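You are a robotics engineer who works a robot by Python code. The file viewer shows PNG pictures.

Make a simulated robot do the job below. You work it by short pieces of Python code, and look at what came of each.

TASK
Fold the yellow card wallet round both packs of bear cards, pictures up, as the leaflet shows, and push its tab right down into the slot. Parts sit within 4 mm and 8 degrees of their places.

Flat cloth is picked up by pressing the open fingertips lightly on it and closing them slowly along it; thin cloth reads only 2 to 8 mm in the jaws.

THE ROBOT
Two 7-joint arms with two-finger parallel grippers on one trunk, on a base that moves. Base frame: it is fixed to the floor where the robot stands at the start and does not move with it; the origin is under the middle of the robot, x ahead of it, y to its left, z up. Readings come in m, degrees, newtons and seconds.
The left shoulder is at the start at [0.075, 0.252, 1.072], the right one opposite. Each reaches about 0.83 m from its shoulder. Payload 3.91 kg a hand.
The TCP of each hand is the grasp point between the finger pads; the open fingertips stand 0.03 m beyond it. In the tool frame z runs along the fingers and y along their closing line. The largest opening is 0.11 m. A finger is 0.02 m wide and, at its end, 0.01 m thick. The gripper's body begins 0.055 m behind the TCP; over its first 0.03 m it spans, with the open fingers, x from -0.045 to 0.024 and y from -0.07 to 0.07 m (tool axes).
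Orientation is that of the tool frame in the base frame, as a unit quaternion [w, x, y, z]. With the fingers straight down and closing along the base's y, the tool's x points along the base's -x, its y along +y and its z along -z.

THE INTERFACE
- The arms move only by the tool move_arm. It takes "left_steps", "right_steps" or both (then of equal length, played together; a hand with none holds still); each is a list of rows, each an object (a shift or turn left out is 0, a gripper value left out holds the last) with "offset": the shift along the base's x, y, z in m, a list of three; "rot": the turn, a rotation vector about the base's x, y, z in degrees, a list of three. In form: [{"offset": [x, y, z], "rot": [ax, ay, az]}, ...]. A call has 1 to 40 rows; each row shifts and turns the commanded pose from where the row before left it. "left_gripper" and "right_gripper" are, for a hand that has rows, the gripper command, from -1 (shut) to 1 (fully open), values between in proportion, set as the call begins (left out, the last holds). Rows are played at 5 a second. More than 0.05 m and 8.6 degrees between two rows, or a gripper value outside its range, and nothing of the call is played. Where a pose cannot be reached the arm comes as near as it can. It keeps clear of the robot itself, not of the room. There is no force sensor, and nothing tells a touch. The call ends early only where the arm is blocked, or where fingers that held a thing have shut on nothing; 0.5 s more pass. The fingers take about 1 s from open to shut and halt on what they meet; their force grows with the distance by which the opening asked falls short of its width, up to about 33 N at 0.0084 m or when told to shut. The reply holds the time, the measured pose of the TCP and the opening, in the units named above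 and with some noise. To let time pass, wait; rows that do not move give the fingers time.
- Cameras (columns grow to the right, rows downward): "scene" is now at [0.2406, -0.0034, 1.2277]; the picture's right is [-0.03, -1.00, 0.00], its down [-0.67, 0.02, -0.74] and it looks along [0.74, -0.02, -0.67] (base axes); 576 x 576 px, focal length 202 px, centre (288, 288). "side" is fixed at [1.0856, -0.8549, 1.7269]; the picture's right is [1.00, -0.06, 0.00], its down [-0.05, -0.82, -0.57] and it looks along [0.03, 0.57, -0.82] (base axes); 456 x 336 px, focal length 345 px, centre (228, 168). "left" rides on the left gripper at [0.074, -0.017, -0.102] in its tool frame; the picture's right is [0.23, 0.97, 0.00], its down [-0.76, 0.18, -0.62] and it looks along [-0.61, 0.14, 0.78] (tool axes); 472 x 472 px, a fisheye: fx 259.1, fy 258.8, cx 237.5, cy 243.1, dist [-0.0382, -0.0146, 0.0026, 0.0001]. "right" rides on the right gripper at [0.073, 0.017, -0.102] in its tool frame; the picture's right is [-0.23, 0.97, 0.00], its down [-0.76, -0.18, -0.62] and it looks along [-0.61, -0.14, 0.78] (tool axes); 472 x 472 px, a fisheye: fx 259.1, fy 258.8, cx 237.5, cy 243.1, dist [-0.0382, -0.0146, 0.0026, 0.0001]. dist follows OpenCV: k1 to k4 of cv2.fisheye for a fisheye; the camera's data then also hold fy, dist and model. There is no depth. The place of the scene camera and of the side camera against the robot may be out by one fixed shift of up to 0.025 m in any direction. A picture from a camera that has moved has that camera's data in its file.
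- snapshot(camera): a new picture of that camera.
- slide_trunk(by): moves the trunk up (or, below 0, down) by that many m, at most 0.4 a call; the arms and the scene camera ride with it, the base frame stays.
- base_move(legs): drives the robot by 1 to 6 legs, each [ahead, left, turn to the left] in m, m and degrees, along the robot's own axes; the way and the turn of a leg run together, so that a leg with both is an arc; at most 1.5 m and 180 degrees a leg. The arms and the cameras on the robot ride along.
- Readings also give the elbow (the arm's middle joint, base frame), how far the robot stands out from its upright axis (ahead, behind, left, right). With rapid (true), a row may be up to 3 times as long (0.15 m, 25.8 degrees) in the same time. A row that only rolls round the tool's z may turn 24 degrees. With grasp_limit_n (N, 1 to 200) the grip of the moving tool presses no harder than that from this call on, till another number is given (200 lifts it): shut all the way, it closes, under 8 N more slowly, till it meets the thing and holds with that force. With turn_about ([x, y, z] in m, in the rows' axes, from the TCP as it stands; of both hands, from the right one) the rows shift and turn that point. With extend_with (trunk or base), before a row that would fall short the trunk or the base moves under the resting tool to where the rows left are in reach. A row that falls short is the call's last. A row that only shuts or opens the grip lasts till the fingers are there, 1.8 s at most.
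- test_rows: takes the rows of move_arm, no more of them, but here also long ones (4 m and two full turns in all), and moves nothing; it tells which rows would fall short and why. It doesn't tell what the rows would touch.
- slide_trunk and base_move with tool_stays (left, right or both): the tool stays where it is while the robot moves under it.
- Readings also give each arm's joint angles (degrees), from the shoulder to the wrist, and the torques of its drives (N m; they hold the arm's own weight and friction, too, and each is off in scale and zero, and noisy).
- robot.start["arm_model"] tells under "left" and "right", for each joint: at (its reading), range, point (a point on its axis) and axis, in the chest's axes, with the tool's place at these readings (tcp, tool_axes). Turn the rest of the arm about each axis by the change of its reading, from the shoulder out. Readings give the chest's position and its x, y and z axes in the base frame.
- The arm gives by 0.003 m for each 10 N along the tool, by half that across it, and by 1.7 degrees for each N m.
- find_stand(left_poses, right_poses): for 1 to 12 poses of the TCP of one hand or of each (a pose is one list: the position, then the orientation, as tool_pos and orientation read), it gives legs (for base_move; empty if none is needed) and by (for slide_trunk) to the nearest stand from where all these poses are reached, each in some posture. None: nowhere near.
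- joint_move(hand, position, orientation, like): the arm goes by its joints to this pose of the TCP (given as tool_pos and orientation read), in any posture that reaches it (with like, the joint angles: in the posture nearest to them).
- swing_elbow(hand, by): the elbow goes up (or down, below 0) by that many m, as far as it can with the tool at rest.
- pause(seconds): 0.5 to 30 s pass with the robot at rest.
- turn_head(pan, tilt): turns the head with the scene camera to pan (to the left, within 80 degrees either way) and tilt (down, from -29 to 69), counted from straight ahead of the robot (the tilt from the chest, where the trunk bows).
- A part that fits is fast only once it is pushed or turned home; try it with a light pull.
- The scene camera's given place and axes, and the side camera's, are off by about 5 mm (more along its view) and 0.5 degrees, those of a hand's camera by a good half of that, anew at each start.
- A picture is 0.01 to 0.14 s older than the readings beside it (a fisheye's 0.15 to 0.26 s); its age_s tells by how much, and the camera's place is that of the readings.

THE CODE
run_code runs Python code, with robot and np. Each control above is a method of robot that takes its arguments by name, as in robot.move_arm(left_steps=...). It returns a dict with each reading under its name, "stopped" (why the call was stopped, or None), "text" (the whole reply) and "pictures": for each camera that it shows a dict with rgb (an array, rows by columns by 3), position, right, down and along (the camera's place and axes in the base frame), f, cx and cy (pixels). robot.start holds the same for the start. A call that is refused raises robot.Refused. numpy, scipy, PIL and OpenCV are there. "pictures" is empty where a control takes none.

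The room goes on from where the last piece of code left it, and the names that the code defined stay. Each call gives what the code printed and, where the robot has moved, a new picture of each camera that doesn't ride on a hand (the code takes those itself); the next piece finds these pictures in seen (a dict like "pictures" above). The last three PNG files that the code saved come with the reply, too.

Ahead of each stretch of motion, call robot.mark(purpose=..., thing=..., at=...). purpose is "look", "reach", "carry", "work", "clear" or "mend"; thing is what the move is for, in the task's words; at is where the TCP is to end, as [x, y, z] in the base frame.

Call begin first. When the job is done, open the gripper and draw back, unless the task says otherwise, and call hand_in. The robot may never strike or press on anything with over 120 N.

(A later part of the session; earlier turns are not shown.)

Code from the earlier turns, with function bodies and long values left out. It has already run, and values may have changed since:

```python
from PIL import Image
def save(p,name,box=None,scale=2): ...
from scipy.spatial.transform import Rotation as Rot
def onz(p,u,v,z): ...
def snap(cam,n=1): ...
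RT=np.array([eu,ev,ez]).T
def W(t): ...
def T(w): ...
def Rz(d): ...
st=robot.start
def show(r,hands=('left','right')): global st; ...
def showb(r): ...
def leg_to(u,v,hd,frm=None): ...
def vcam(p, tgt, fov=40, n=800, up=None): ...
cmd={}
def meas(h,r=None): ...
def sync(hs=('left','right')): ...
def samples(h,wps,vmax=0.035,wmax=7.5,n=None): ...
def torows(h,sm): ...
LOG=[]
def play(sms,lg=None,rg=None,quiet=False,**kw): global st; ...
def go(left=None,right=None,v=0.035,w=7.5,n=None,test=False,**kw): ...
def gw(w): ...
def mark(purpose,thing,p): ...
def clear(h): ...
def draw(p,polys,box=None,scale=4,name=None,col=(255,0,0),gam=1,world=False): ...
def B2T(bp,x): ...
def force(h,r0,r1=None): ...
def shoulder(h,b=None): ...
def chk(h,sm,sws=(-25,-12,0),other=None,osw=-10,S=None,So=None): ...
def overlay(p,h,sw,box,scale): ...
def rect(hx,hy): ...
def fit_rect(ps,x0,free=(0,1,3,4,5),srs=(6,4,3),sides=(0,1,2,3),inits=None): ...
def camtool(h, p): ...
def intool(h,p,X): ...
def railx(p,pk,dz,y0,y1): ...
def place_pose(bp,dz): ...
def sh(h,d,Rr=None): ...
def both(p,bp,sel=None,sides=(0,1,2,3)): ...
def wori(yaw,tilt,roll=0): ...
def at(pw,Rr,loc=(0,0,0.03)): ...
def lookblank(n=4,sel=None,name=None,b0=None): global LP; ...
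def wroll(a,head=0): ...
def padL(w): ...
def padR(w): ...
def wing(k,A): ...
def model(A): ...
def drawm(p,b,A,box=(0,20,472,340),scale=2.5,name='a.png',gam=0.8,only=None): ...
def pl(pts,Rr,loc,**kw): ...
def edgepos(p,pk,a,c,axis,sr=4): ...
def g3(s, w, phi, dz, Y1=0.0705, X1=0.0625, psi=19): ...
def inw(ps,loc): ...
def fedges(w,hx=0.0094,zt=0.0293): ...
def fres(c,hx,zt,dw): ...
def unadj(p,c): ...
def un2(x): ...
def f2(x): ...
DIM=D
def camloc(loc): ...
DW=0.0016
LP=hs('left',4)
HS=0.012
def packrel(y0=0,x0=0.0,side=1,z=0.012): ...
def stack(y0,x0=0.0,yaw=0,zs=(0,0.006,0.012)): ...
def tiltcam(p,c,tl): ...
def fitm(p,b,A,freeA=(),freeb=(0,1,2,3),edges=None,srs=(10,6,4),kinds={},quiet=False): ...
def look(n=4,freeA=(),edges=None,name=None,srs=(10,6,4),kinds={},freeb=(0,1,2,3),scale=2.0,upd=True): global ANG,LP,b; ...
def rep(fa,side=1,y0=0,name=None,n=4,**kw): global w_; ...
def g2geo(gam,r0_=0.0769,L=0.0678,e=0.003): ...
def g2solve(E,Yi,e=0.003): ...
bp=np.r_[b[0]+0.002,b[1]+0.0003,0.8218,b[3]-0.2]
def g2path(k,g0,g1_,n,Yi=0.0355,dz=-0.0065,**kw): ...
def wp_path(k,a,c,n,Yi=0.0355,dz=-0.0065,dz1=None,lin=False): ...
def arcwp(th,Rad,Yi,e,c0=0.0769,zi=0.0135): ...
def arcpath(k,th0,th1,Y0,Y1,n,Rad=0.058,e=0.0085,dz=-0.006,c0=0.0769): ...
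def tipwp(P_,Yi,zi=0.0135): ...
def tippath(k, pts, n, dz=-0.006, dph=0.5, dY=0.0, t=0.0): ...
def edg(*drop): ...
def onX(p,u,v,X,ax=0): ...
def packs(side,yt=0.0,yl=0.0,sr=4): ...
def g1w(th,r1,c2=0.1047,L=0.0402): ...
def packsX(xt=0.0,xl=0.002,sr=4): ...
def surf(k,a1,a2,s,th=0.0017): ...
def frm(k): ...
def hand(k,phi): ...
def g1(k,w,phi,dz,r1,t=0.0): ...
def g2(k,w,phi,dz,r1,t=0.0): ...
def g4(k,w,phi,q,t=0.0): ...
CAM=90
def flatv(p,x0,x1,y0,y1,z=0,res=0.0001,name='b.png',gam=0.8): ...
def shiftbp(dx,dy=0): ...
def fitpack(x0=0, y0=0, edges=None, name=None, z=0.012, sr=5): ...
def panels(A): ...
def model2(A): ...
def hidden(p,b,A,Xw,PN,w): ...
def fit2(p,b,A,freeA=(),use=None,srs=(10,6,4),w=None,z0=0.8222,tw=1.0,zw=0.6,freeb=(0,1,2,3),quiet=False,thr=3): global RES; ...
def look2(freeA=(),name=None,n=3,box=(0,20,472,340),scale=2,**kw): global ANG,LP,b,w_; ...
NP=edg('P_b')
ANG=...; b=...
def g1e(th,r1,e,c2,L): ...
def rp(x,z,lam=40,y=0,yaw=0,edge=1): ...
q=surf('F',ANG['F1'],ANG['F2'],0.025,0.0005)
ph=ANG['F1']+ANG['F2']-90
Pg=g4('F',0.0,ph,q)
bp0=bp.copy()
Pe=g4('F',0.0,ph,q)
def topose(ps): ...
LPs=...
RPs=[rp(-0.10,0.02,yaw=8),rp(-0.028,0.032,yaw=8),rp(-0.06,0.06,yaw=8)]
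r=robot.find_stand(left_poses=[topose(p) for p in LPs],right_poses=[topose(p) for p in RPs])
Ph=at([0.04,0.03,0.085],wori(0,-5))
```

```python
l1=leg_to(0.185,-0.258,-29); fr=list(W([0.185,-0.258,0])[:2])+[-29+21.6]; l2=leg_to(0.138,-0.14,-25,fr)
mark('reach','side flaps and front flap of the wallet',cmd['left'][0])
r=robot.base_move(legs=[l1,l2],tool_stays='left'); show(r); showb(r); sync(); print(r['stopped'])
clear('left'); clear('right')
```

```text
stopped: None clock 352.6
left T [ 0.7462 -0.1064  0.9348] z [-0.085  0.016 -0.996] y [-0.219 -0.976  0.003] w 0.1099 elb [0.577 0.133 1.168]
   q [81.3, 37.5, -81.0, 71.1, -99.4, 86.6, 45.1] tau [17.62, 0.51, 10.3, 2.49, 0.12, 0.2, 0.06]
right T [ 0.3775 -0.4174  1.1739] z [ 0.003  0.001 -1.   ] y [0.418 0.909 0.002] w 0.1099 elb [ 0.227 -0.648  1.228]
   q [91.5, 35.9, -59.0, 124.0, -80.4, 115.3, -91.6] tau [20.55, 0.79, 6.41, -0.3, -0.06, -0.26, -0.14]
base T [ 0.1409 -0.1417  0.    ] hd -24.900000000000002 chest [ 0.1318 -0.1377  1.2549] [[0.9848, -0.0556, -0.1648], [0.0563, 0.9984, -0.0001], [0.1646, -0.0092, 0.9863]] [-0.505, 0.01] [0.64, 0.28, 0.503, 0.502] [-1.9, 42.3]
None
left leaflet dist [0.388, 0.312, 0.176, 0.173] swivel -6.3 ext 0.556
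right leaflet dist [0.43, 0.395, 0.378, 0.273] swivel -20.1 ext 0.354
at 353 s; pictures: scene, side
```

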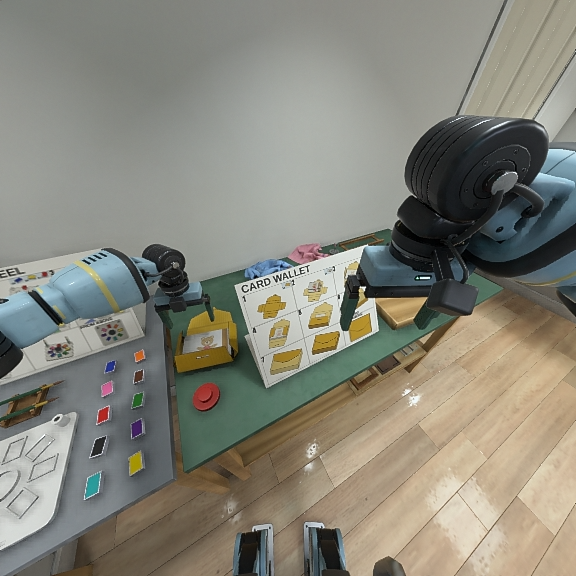

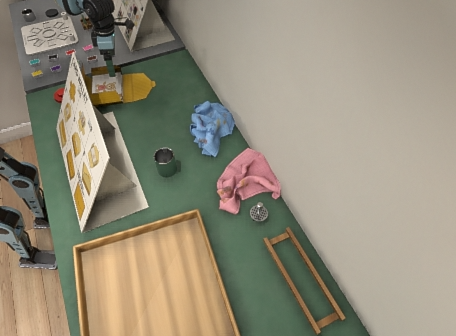

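```python
r=robot.slide_trunk(by=-0.15,tool_stays='left'); show(r); showb(r); sync(); print(r['stopped'])
clear('left'); clear('right'); print(shoulder('left'),shoulder('right'))
look2(['px','py','L1','L2','R1','R2'],srs=(16,10,6,4),zw=2)
PR=[(np.array([0.47,-0.20,0.985]),wori(8,30,180)),rp(-0.12,0.05,yaw=8,lam=36),rp(-0.095,0.02,yaw=8,lam=36),rp(-0.028,0.032,yaw=8)]
print('R',robot.test_rows(right_steps=torows('right',PR))['text'][:600]); chk('right',samples('right',PR),sws=(-40,-20,0),other=LPs[0])
print('L',robot.test_rows(left_steps=torows('left',LPs))['text'][:600])
```

```text
stopped: None clock 355.5
left T [ 0.7449 -0.1077  0.9383] z [-0.079  0.014 -0.997] y [-0.217 -0.976  0.004] w 0.1099 elb [0.624 0.16  1.056]
   q [109.4, 47.2, -67.8, 94.0, -92.7, 106.8, 57.9] tau [14.91, 0.35, 10.58, 1.69, -0.01, -0.05, 0.02]
right T [ 0.3767 -0.4177  1.0241] z [ 0.001  0.002 -1.   ] y [0.418 0.909 0.002] w 0.1099 elb [ 0.285 -0.678  1.072]
   q [114.0, 35.7, -55.7, 134.1, -71.5, 115.2, -79.0] tau [18.48, 0.27, 5.71, -0.84, -0.12, -0.43, -0.23]
base T [ 0.1409 -0.1417  0.    ] hd -24.900000000000002 chest [ 0.1886 -0.164   1.1011] [[0.8605, -0.0485, -0.5071], [0.0563, 0.9984, 0.0], [0.5063, -0.0286, 0.8619]] [-0.355, 0.16] [0.64, 0.305, 0.554, 0.502] [-1.9, 42.3]
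None
left leaflet dist [0.38, 0.326, 0.176, 0.173] swivel -15.3 ext 0.481
right leaflet dist [0.309, 0.291, 0.291, 0.203] swivel -20.1 ext 0.306
[0.31   0.0574 1.091 ] [ 0.0984 -0.4     1.091 ]
fit [  0.6968  -0.1271   0.8226 -12.8026] {'px': -0.9, 'py': 3.6, 'L1': 54.5, 'L2': 73.4, 'R1': 56.9, 'R2': 62.4} 175 0.21 tilt [ 0.09 -0.06]
   pads [39.4 87.5 84.8] [ 39.8 -24.   84.8] mid [39.6 31.7 84.8] cmd [38.4 29.5 86.6]
R right hand would fall short: row 1, 2, 3, 4 (row 1: the arm would meet the robot's body; short by 0.045 m and 7.0 degrees; no clear posture reaches the last pose from here; it does with the base 0.071 m ahead and 0.071 to the left; it does with the tool turned by [5.0, 12.0, 7.0] degrees about the base axes; with extend_with the robot looks for a place from which the rows are in reach)
sw -40 leaf 0.047 (row 9 pt 33) other arm 0.030 (row 16) ext 0.529
sw -20 leaf 0.047 (row 9 pt 33) other arm 0.030 (row 16) ext 0.529
sw 0 leaf 0.047 (row 9 pt 33) other arm 0.030 (row 16) ext 0.529
L every row is in reach
at 355 s; pictures: scene, side
```

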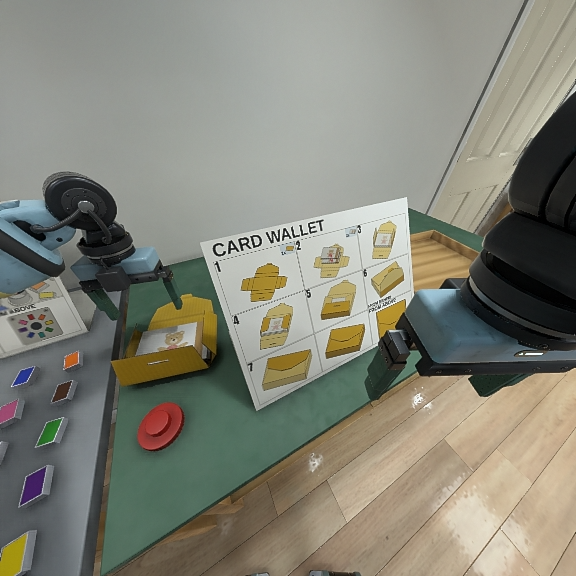

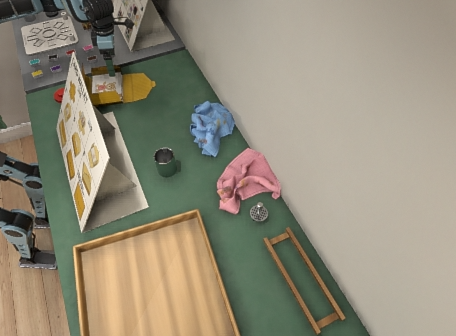

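```python
import re
def tr(h,PS):
    t=robot.test_rows(**{h+'_steps':torows(h,PS)})['text']; return re.sub(r'; with extend_with.*','',t).replace('hand would fall short','')[:230]
for lam,yaw in((40,8),(40,20),(40,30),(30,8),(30,20),(20,8),(20,20),(10,8)):
    print(lam,yaw,'hold',tr('right',[(np.array([0.50,-0.30,1.02]),wori(yaw,15,180)),rp(-0.028,0.032,lam,0,yaw)]))
    print(lam,yaw,'wall',tr('right',[(np.array([0.50,-0.30,1.02]),wori(yaw,15,180)),rp(-0.095,0.02,lam,0,yaw)]))
```

```text
40 8 hold right : row 2 (row 2: the arm would meet the robot's body; short by 0.023 m and 2.0 degrees; no clear posture reaches the last pose from here; it does with the base 0.071 m ahead and 0.071 to the left; it does with the tool turned
40 8 wall right : row 2 (row 2: the arm would meet the robot's body; short by 0.02 m and 2.0 degrees; the last pose is in reach with the trunk moved by 0.1 m
40 20 hold every row is in reach
40 20 wall every row is in reach
40 30 hold every row is in reach
40 30 wall every row is in reach
30 8 hold right : row 2 (row 2: the arm would meet the robot's body; short by 0.044 m and 2.0 degrees; no clear posture reaches the last pose from here; it does with the base 0.071 m ahead and 0.071 to the left; it does with the tool turned
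30 8 wall right : row 2 (row 2: the arm would meet the robot's body; short by 0.032 m and 2.0 degrees; no clear posture reaches the last pose from here; it does with the base 0.071 m ahead and 0.071 to the left; it does with the tool turned
30 20 hold right : row 2 (row 2: the arm would meet the robot's body; short by 0.012 m and 1.0 degrees; no clear posture reaches the last pose from here; it does with the base 0.071 m ahead and 0.071 to the left; it does with the tool turned
30 20 wall every row is in reach
20 8 hold right : row 2 (row 2: the arm would meet the robot's body; short by 0.059 m and 1.0 degrees; no clear posture reaches the last pose from here; it does with the base 0.071 m ahead and 0.071 to the left; it does with the tool turned
20 8 wall right : row 2 (row 2: the arm would meet the robot's body; short by 0.032 m and 1.0 degrees; no clear posture reaches the last pose from here; it does with the base 0.071 m ahead and 0.071 to the left; it does with the tool turned
20 20 hold right : row 2 (row 2: the arm would meet the robot's body; short by 0.043 m and 1.0 degrees; no clear posture reaches the last pose from here; it does with the base 0.071 m ahead and 0.071 to the left; it does with the tool turned
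20 20 wall right : row 2 (row 2: the arm would meet the robot's body; short by 0.02 m and 0.0 degrees; no clear posture reaches the last pose from here; it does with the base 0.071 m ahead and 0.071 to the left; it does with the tool turned 
10 8 hold right : row 2 (row 2: the arm would meet the robot's body; short by 0.071 m and 1.0 degrees; no clear posture reaches the last pose from here; it does with the base 0.071 m ahead and 0.071 to the left; it does with the tool turned
10 8 wall right : row 2 (row 2: the arm would meet the robot's body; short by 0.054 m and 1.0 degrees; no clear posture reaches the last pose from here; it does with the base 0.071 m ahead and 0.071 to the left; it does with the tool turned
at 355 s; pictures: scene, side
```

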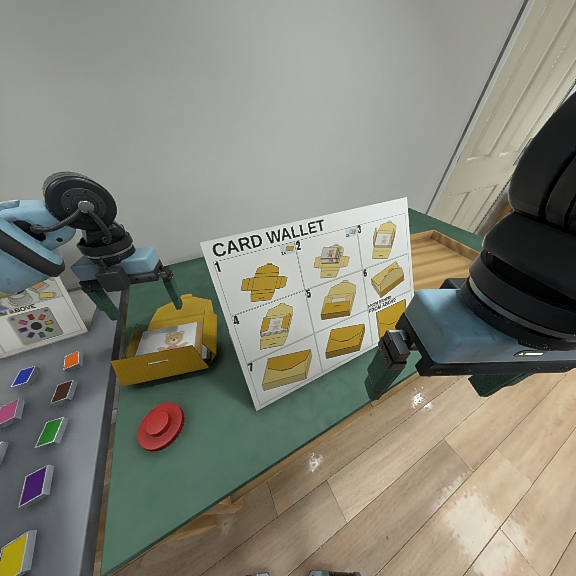

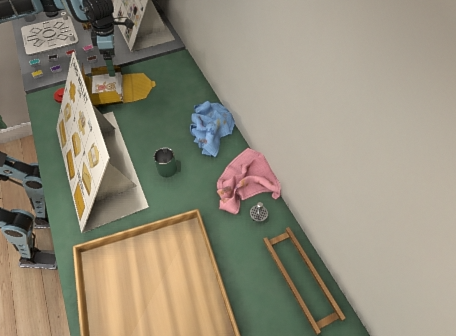

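```python
r=robot.base_move(legs=[leg_to(0.141,-0.135,-16)],tool_stays='left'); show(r); showb(r); sync(); print(r['stopped'])
clear('left'); clear('right'); print(shoulder('left'),shoulder('right'))
look2(['px','py','L1','L2','R1','R2'],srs=(16,10,6,4),zw=2)
for lam,yaw in((40,0),(40,4),(40,8),(35,4),(35,8)):
    PR=[(np.array([0.47,-0.22,1.0]),wori(yaw,28,180)),rp(-0.12,0.05,lam,0,yaw),rp(-0.095,0.02,lam,0,yaw),rp(-0.022,0.028,lam,0,yaw)]
    print(lam,yaw,tr('right',PR)); chk('right',samples('right',PR),sws=(-30,),other=LPs[0])
print('L',tr('left',LPs))
draw(LP,[B2T(b,np.array(v)) for n_,v in model2(ANG).items() if n_[0]=='P' or n_[2:]=='c1'],(150,110,390,280),5,'a.png',gam=0.7)
draw(LP,[],(150,110,390,280),5,'b.png',gam=0.7)
```

```text
stopped: None clock 357.8
left T [ 0.7455 -0.1063  0.9359] z [-0.082  0.019 -0.996] y [-0.217 -0.976 -0.001] w 0.1099 elb [0.603 0.146 1.057]
   q [112.1, 30.8, -70.4, 81.8, -95.6, 107.0, 53.0] tau [18.19, -0.42, 10.65, 1.99, 0.09, 0.09, 0.01]
right T [ 0.4174 -0.371   1.0227] z [-0.002  0.001 -1.   ] y [0.273 0.962 0.   ] w 0.1099 elb [ 0.363 -0.641  1.075]
   q [113.8, 35.7, -55.7, 134.1, -71.6, 115.2, -79.1] tau [18.65, 0.91, 5.21, -0.36, 0.02, -0.26, -0.06]
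base T [ 0.1408 -0.1355  0.    ] hd -16.0 chest [ 0.1928 -0.1488  1.1012] [[0.8577, 0.0858, -0.507], [-0.0995, 0.995, 0.0], [0.5045, 0.0505, 0.8619]] [-0.354, 0.16] [0.684, 0.305, 0.476, 0.502] [-1.9, 42.3]
None
left leaflet dist [0.387, 0.318, 0.177, 0.174] swivel -16.4 ext 0.523
right leaflet dist [0.236, 0.228, 0.228, 0.166] swivel -20.2 ext 0.306
[0.2783 0.0888 1.0911] [ 0.1403 -0.3959  1.0911]
fit [  0.6969  -0.1277   0.8219 -12.7799] {'px': -0.7, 'py': 3.7, 'L1': 54.7, 'L2': 73.2, 'R1': 55.7, 'R2': 64.4} 176 0.18 tilt [-0.09 -0.09]
   pads [39.3 87.5 83.5] [ 39.8 -24.   83.5] mid [39.6 31.8 83.5] cmd [38.6 31.1 84.2]
40 0 every row is in reach
sw -30 leaf 0.036 (row 14 pt 19) other arm 0.028 (row 14) ext 0.510
40 4 every row is in reach
sw -30 leaf 0.034 (row 14 pt 19) other arm 0.027 (row 14) ext 0.504
40 8 every row is in reach
sw -30 leaf 0.033 (row 14 pt 19) other arm 0.024 (row 14) ext 0.497
35 4 every row is in reach
sw -30 leaf 0.030 (row 14 pt 19) other arm 0.018 (row 14) ext 0.514
35 8 every row is in reach
sw -30 leaf 0.029 (row 14 pt 19) other arm 0.015 (row 14) ext 0.508
L every row is in reach
at 358 s; pictures: scene, side, a.png, b.png
```

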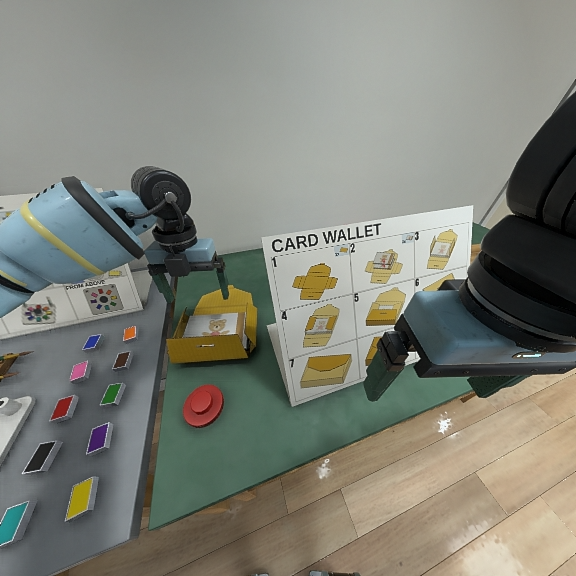

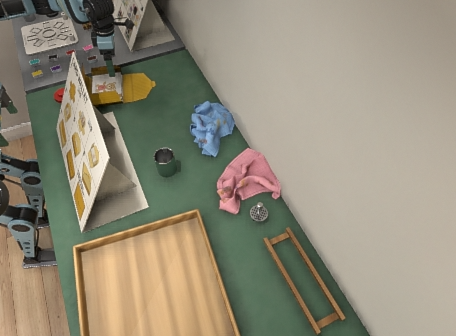

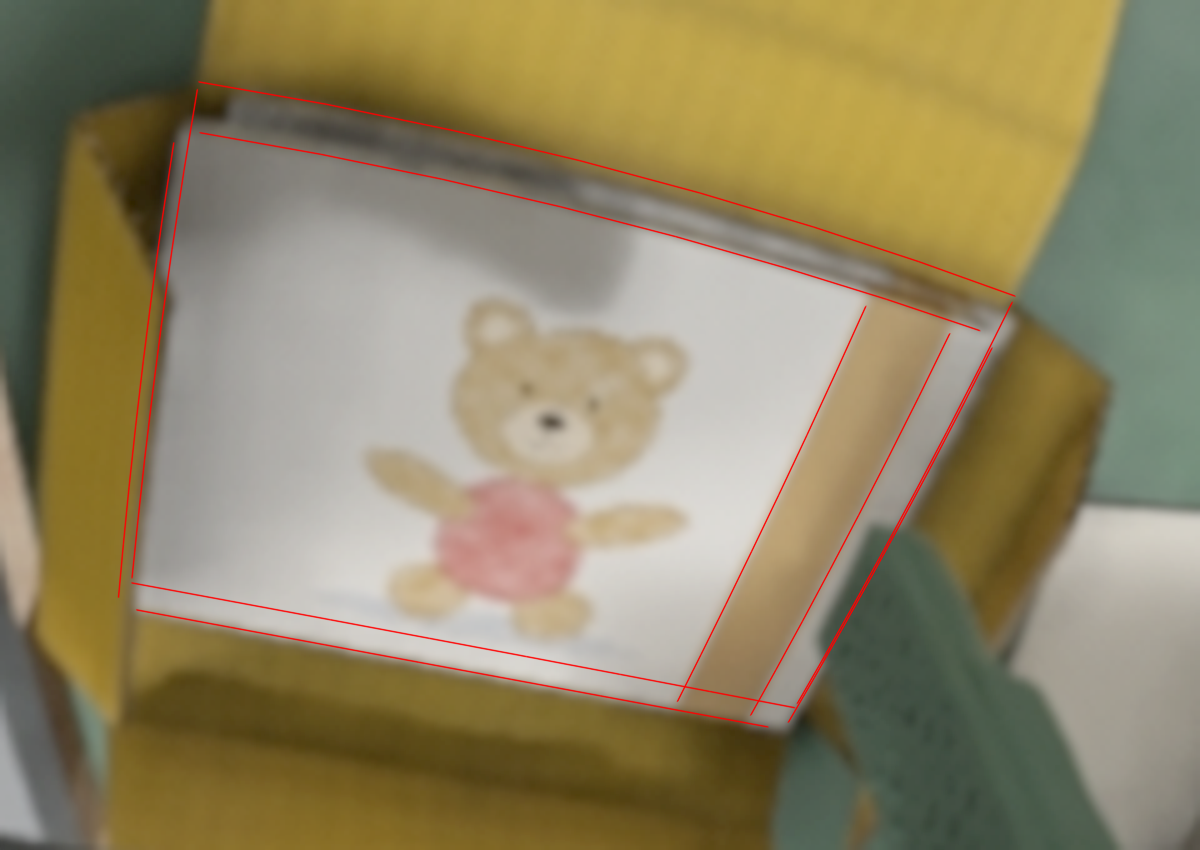

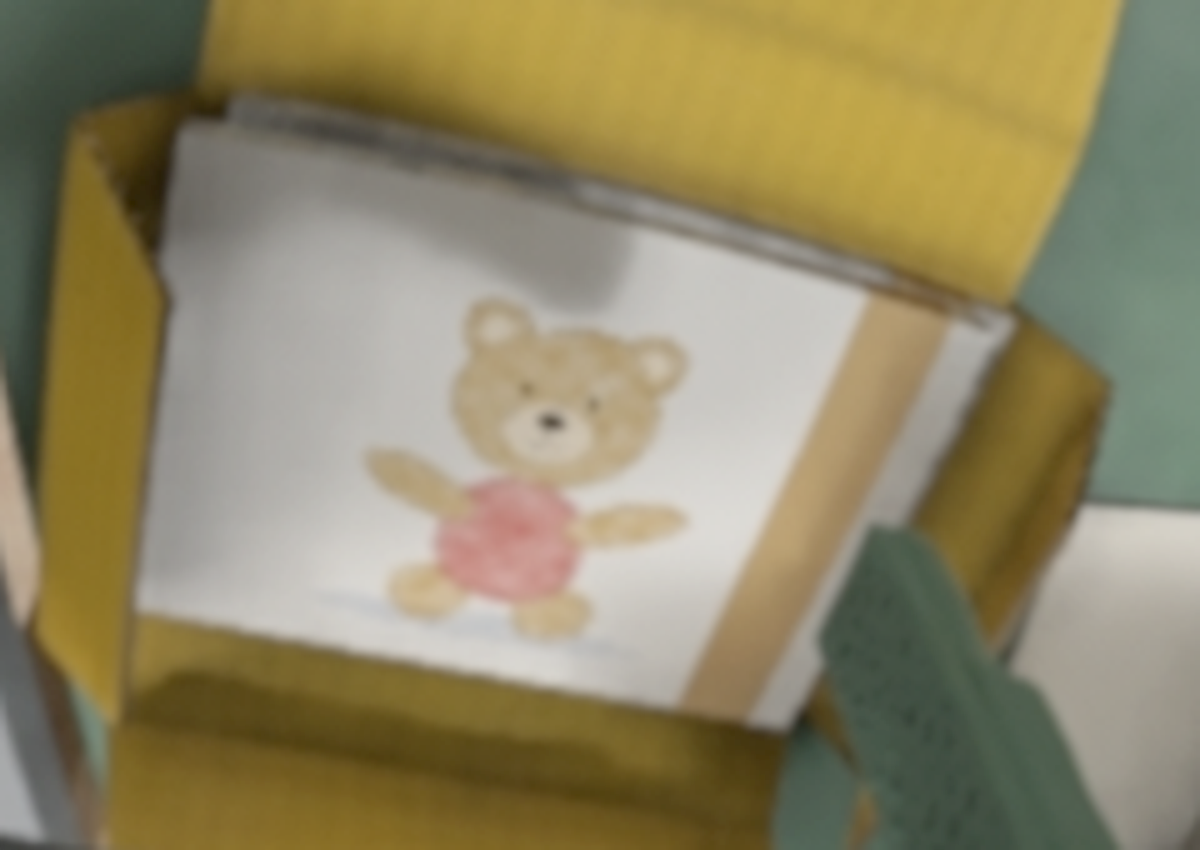

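```python
for px in((150+232/5,110+100/5),(150+1015/5,110+315/5)): print(((T(onz(LP,*px,b[2]+0.005))-b[:3])@Rz(b[3])*1000).round(1))
def align(h='left'):
    d=(camloc((0,0,0.03))-inw(cmd[h],(0,0,0.03)))/1000; shiftbp(-d[0],-d[1]); print('   shift',d*1000)
align(); r0=st; w=0.1115; TX=0.030
mark('work','top pack of bear cards',g2('R',w,20,-0.003,-0.0215,TX)[0])
go(left=[g2('R',w,12,0.045,-0.028,TX),g2('R',w,20,0.012,-0.025,TX),g2('R',w,20,-0.002,-0.025,TX)],n=8)
print(force('left',r0)); look2(['px','py','pa','R1','R2'],srs=(10,6,4),zw=2,n=2)
play({'left':[g2('R',w,20,-0.002,Y,TX) for Y in(-0.0225,-0.0200)]})
print(force('left',r0)); look2(['px','py','pa','R1','R2'],srs=(10,6,4),zw=2,name='a.png')
```

```text
[56.  70.2  5. ]
[ 54.6 -75.8   5. ]
   shift [ 1.   0.7 -0.7]
stopped: None clock 359.8
left T [ 0.723  -0.1491  0.8859] z [-0.073 -0.328 -0.942] y [-0.208 -0.918  0.336] w 0.1095 elb [0.589 0.18  1.012]
   q [102.9, 35.9, -68.3, 90.7, -92.9, 85.0, 54.5] tau [13.91, 0.69, 7.67, 1.53, -0.21, -0.26, 0.01]
   err left [0.1 2.2 3.4] [ 0.32 -0.17  0.07]
[-1.4  2.8  8.8]
fit [  0.6965  -0.1268   0.8214 -12.8028] {'px': -0.8, 'py': 3.7, 'pa': 0.1, 'R1': 61.3, 'R2': 57.2} 139 0.22 tilt [-0.24  0.  ]
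   pads [30.1 26.7 17.1] [ 30.2 -77.8  54.6] mid [ 30.2 -25.6  35.8] cmd [ 30.  -27.4  32.5]
stopped: None clock 360.5
left T [ 0.7217 -0.1543  0.8857] z [-0.072 -0.322 -0.944] y [-0.207 -0.921  0.33 ] w 0.1101 elb [0.593 0.177 1.013]
   q [103.1, 35.1, -68.5, 90.5, -93.3, 85.3, 55.0] tau [14.53, -0.32, 8.76, 2.49, 0.44, -0.85, 0.09]
   err left [-0.   1.9  3.2] [ 0.7  -0.15  0.16]
[-0.   5.3  6.5]
fit [  0.6952  -0.1301   0.8219 -12.6778] {'px': -0.8, 'py': 2.1, 'pa': -0.2, 'R1': 79.6, 'R2': 33.3} 136 0.21 tilt [ 0.1  -0.09]
   pads [30.2 25.3 17.2] [ 30.  -80.3  53.8] mid [ 30.1 -27.5  35.5] cmd [ 30.  -32.4  32.5]
at 361 s; pictures: scene, side, a.png
```

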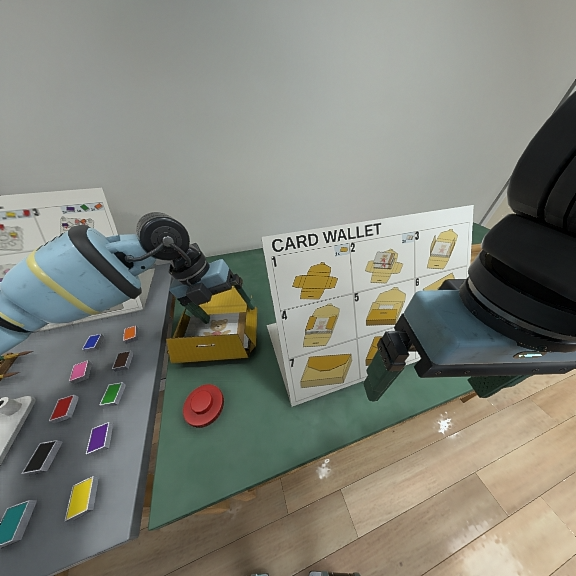

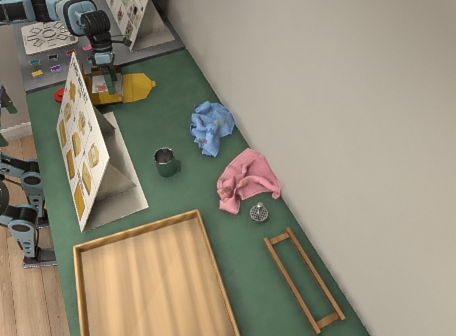

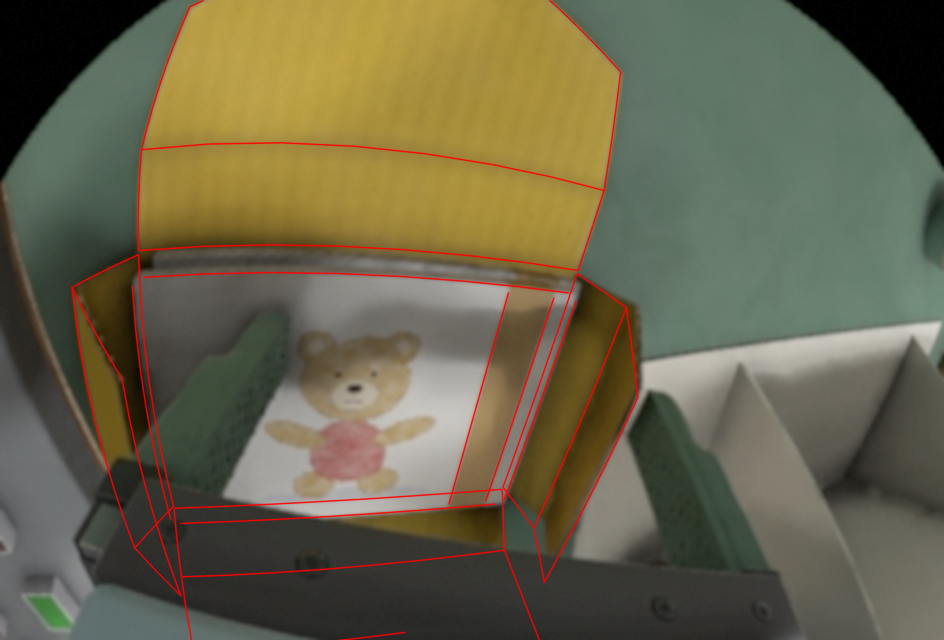

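```python
ANG.update(R1=57,R2=62); look2(['px','py','pa'],srs=(6,4),zw=2,n=10,use=edg('R_'))
def lowerdraw(x0,y0,boxes,names,sc=14):
    L=stack(y0,x0,zs=(0,0.006))+[B2T(b,np.array(model(ANG)[n])) for n in('B_c1',)]
    ims=[]
    for bx in boxes:
        draw(LP,L,bx,sc,'t1.png',gam=0.7); draw(LP,[],bx,sc,'t2.png',gam=0.7); ims.append(np.vstack([np.array(Image.open('t1.png').convert('RGB')),np.array(Image.open('t2.png').convert('RGB'))]))
    import os; os.remove('t1.png'); os.remove('t2.png')
    Image.fromarray(np.hstack(ims)).save(names)
lowerdraw(0.0015,-0.0025,[(58,135,100,165),(262,145,304,175)],'a.png')
```

```text
fit [  0.6951  -0.13     0.8219 -12.714 ] {'px': -0.7, 'py': 2.0, 'pa': -0.0} 109 0.18 tilt [0.28 0.01]
   pads [30.4 25.1 17.3] [ 30.3 -80.6  53.5] mid [ 30.3 -27.8  35.4] cmd [ 30.  -32.4  32.5]
at 361 s; pictures: a.png
```

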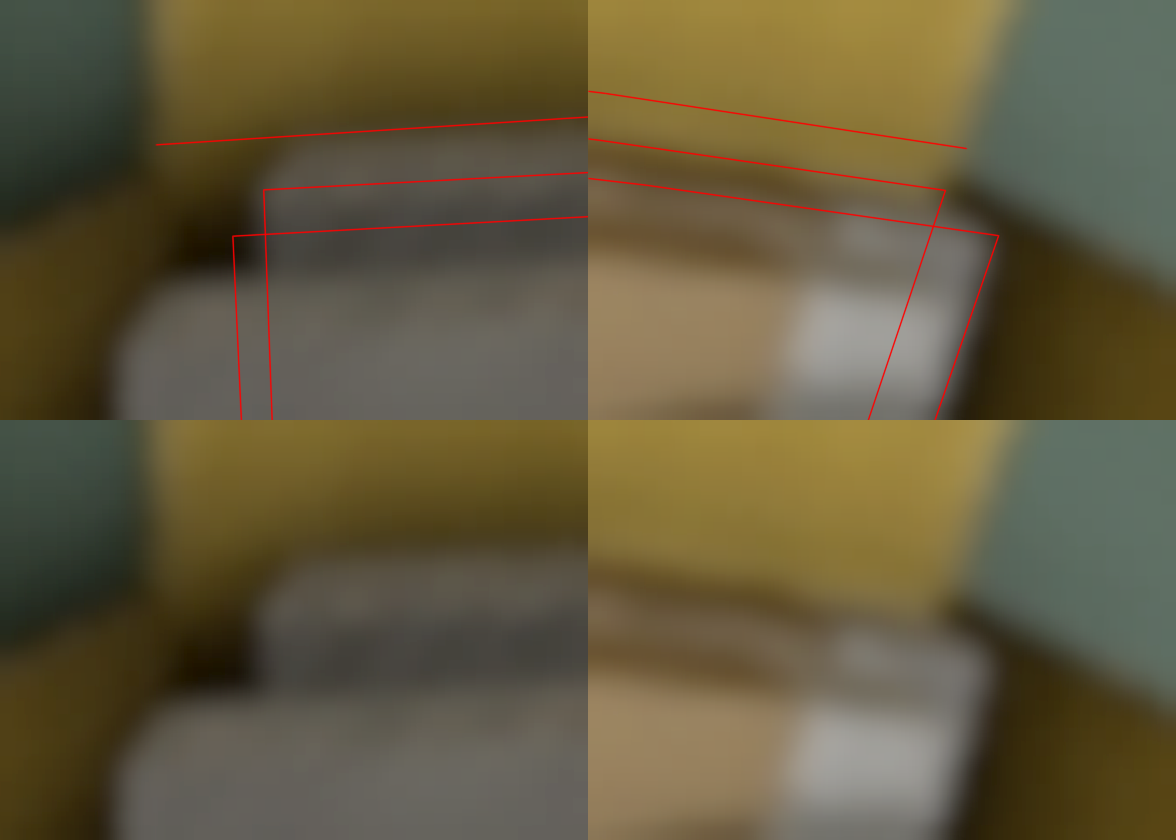

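```python
import inspect
print(DIM); print(ANG); print(b,bp,DW,gw,CAM)
print({k:v for k,v in st.items() if k not in('pictures','text')})
pl=snap('left',3); save(pl,'a.png',None,2)
ps_=snap('scene',3); save(ps_,'b.png',None,2)
pr=snap('right',2); save(pr,'c.png',None,2)
```

```text
{'bx': np.float64(0.056604393628132806), 'by': np.float64(0.07694256675131489), 'sw': np.float64(0.027769684947030446), 'sf': np.float64(0.04015660122813133), 'sx': np.float64(0.0552022940497892), 'sxt': np.float64(0.043455473105821256), 'fw': np.float64(0.030250748324696146), 'ff': np.float64(0.06633576491217551), 'fyt': np.float64(0.06565498355139503), 'slot': np.float64(0.04227699633215871), 'bw': np.float64(0.033003376412542834), 'l1': np.float64(0.04604871149610145), 'ly1': np.float64(0.06908833791166857), 'l2': np.float64(0.07410895176957222), 'ly2': 0.016}
{'L1': np.float64(54.74307855390636), 'L2': np.float64(73.23987384232687), 'R1': 57, 'R2': 62, 'F1': 41, 'F2': 61, 'B1': 0, 'B2': 0, 'B3': 0, 'px': np.float64(-0.0006560166772662122), 'py': np.float64(0.0020318956817889414), 'pa': np.float64(-0.042659365743219615)}
[  0.6951  -0.13     0.8219 -12.714 ] [  0.6974  -0.128    0.8218 -12.8   ] 0.0016 <function gw at 0x7f53f4770fe0> 90
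{'stopped': None, 'clock': 360.5, 'left_tool_pos': [0.7278, 0.1222, 0.8857], 'left_orientation': [0.167, 0.983, 0.077, 0.013], 'left_gripper_width': 0.1101, 'left_joint angles': [103.1, 35.1, -68.5, 90.5, -93.3, 85.3, 55.0], 'left_joint torques': [14.53, -0.32, 8.76, 2.49, 0.44, -0.85, 0.09], 'left_elbow': [0.4859, 0.3825, 1.013], 'right_tool_pos': [0.5244, -0.1914, 1.0226], 'right_orientation': [-0.001, -0.05, 0.999, 0.0], 'right_gripper_width': 0.1099, 'right_joint angles': [114.0, 35.7, -55.7, 134.1, -71.5, 115.2, -79.0], 'right_joint torques': [19.67, -0.01, 5.22, -0.84, 0.04, -0.37, -0.18], 'right_elbow': [0.579, -0.4649, 1.0744], "left joints allow a turn about the tool's z of": [220.0, -120.0], 'trunk travel left (down, up)': [-0.354, 0.16], 'robot x, y, heading': [0.1808, -0.0741, 5.6], 'stands out': [0.664, 0.306, 0.498, 0.502], 'chest position': [0.2329, -0.068, 1.1002], 'chest axes': [[0.8573, 0.0859, -0.5076], [-0.0997, 0.995, 0.0001], [0.5051, 0.0505, 0.8616]], 'head pan, tilt': [-1.9, 42.3]}
at 361 s; pictures: a.png, b.png, c.png
```

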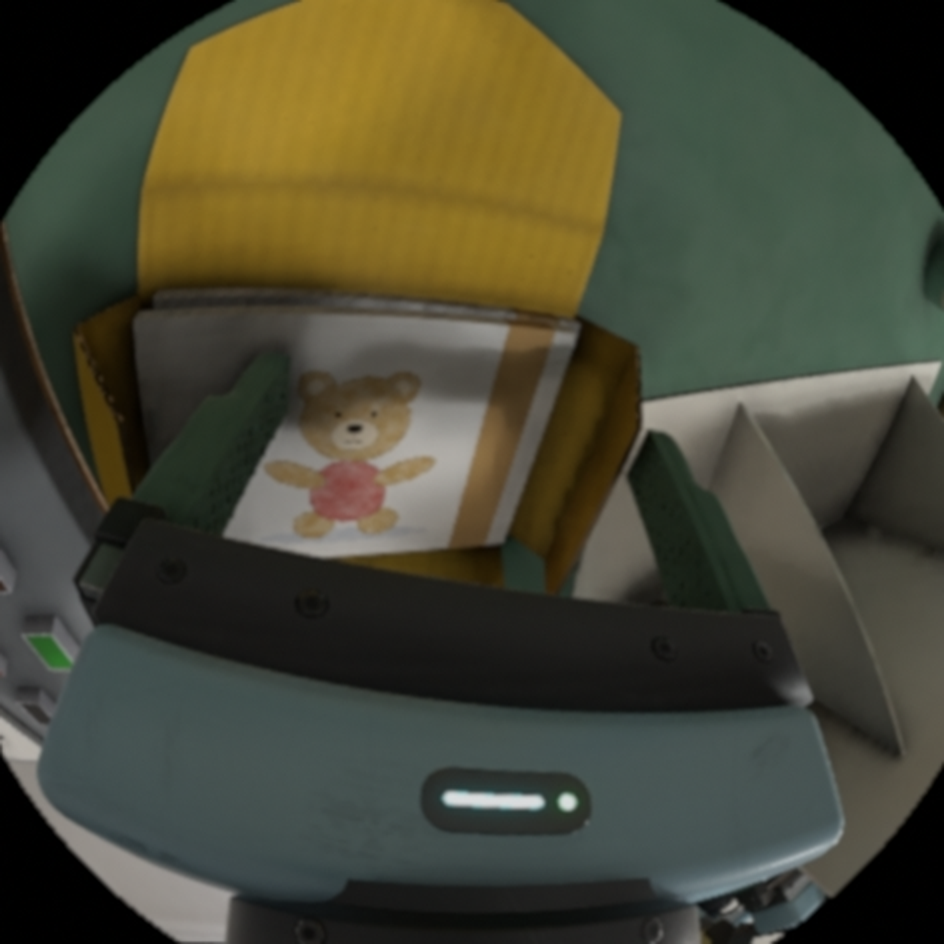

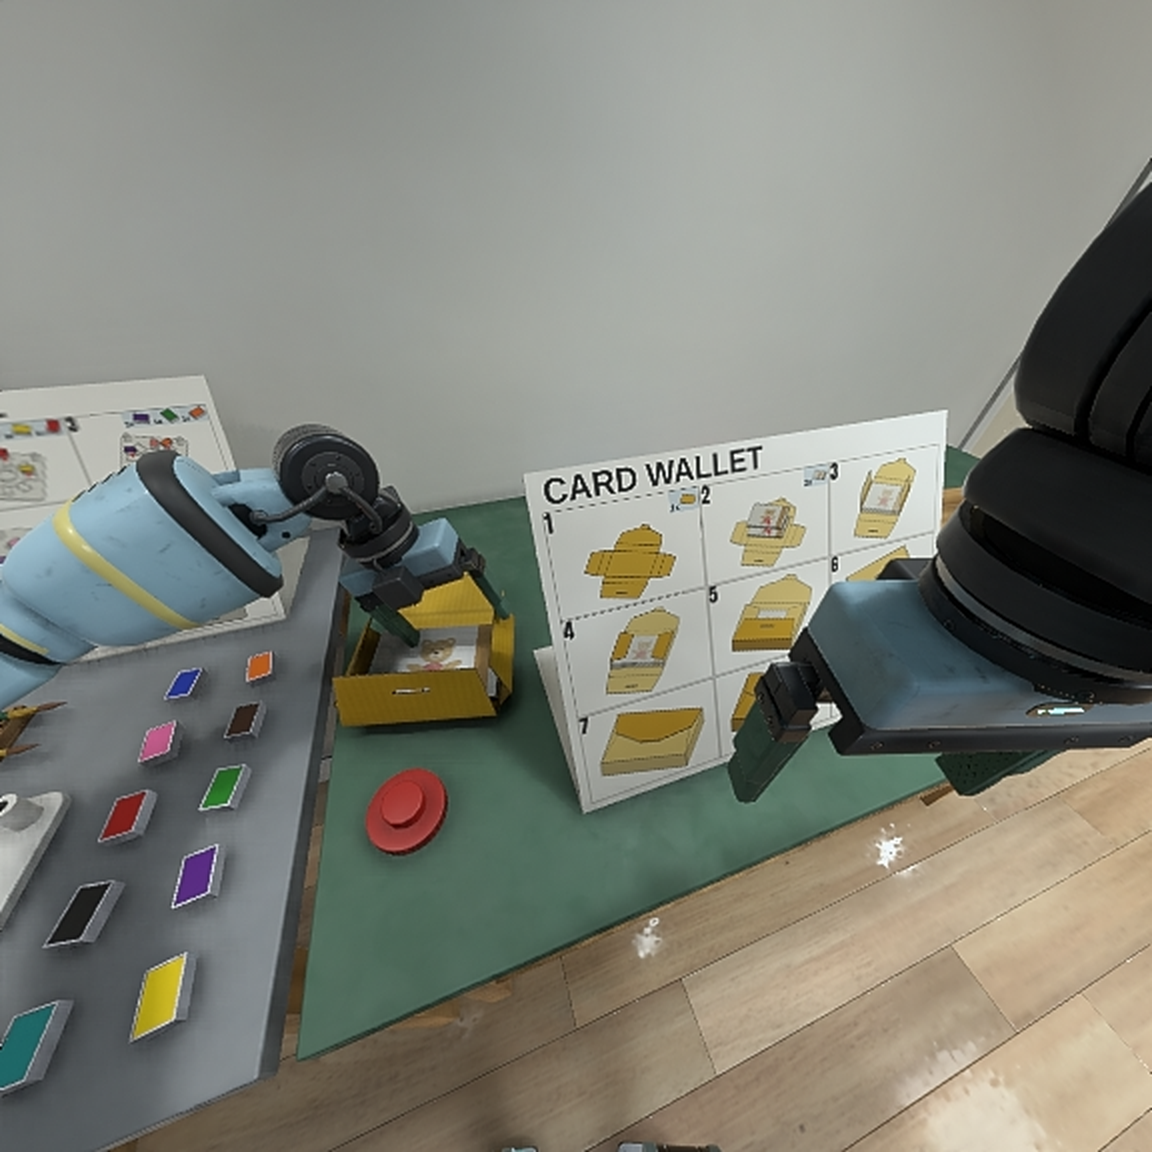

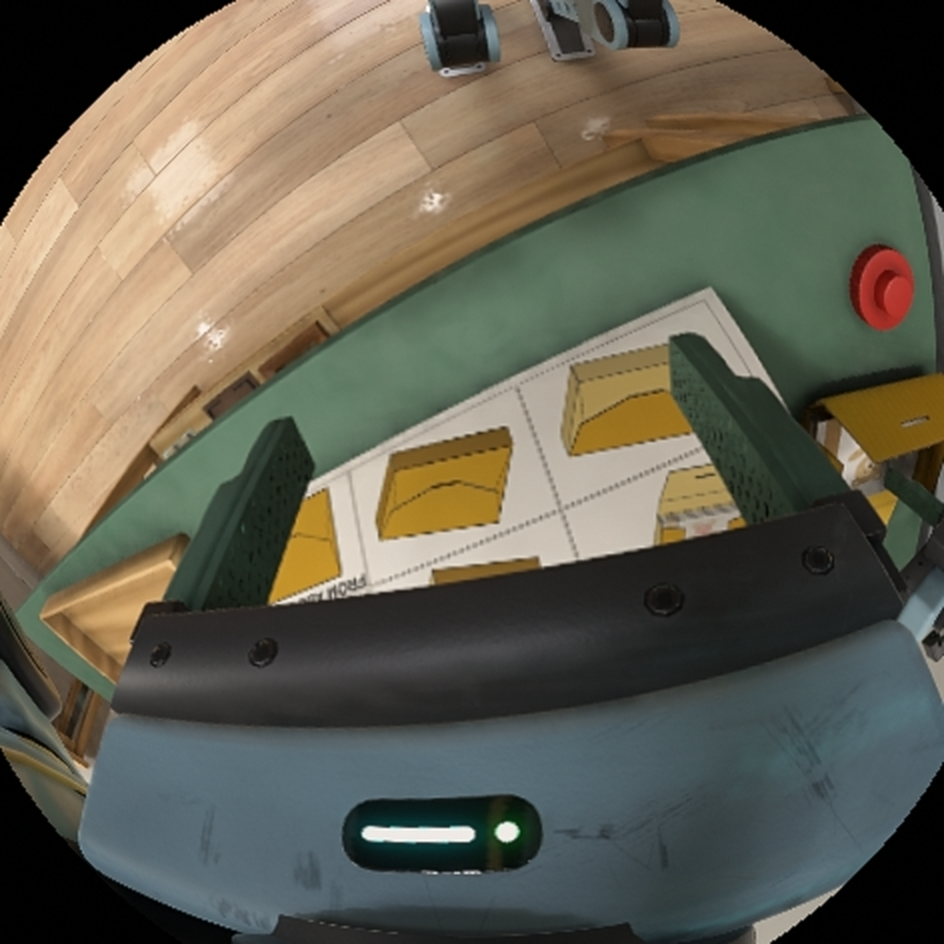

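```python
ps_=snap('scene',6); save(ps_,'a.png',(260,200,480,420),5)
pr=snap('right',6); v=vcam(pr,np.array([0.53,-0.42,0.88]),60,1000,up=np.array([1.,0,0])); save(v,'b.png',None,1)
v=vcam(ps_,B2T(b,[0.02,0,0.02]),32,1000); save(v,'c.png',None,1)
print(HS)
```

```text
0.012
at 361 s; pictures: a.png, b.png, c.png
```

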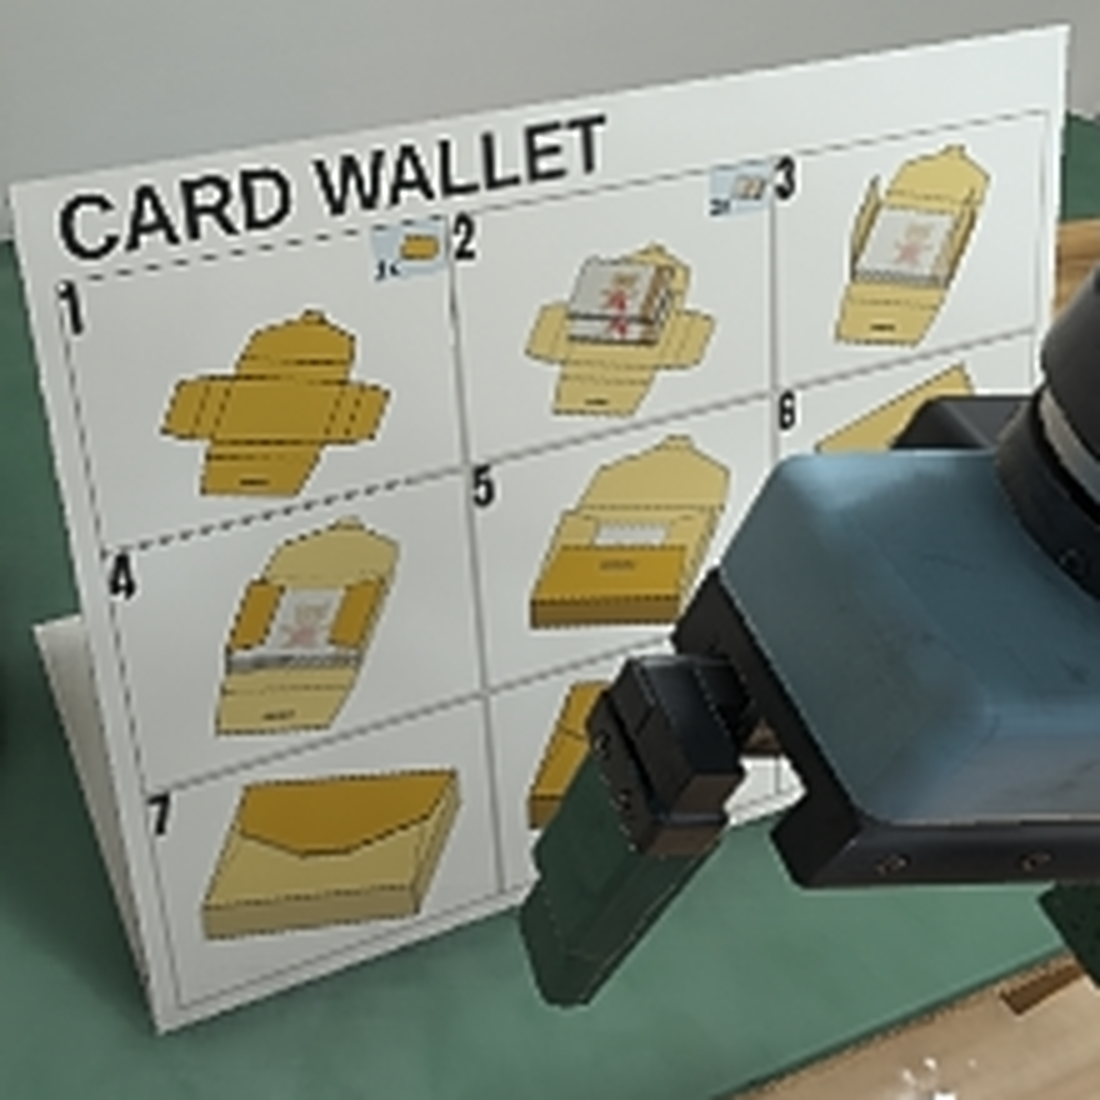

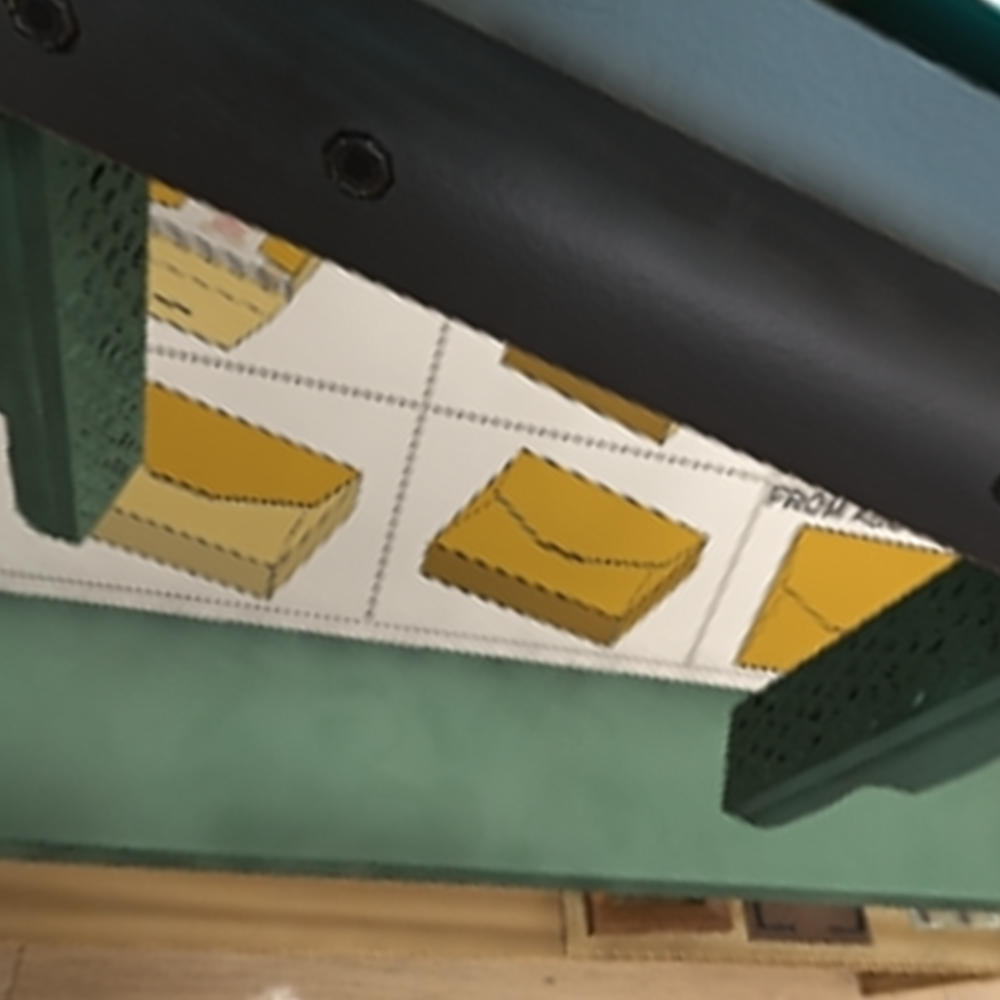

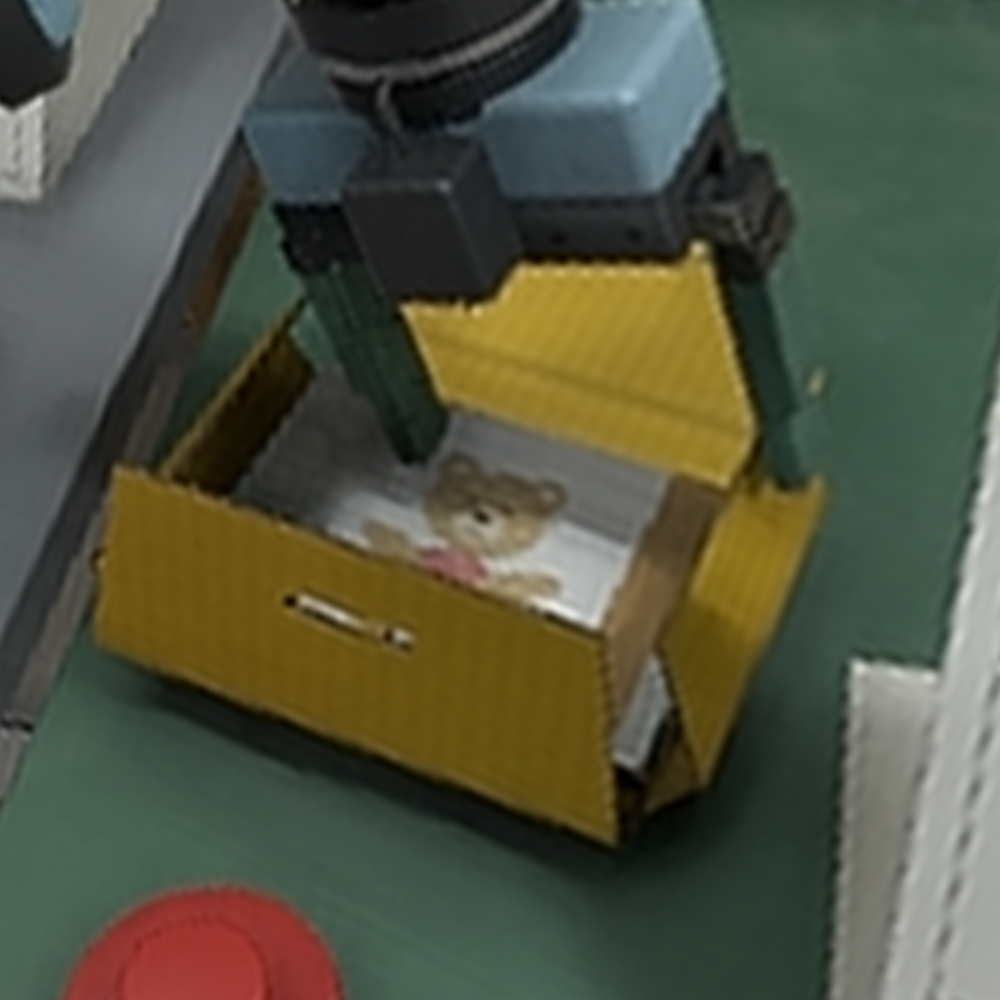

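```python
look2(('L1','L2','R1','R2','px','py','pa'),'a.png',n=4,use=edg('F_'))
print(inw(cmd['left'],(0,-0.05575,0.03)),inw(cmd['left'],(0,0.05575,0.03)), inw(meas('left'),(0,-0.05575,0.03)))
print(force('left',r0))
```

```text
fit [  0.6952  -0.1302   0.8216 -12.6868] {'L1': 54.1, 'L2': 72.1, 'R1': 79.0, 'R2': 33.8, 'px': -0.9, 'py': 2.0, 'pa': -0.1} 138 0.18 tilt [0.11 0.01]
   pads [30.2 25.3 17.5] [ 30.1 -80.2  54. ] mid [ 30.2 -27.4  35.8] cmd [ 30.  -32.4  32.5]
[30.  20.  13.4] [ 30.  -84.8  51.6] [29.4 22.4 17.2]
[-0.   5.3  6.5]
at 361 s; pictures: a.png
```

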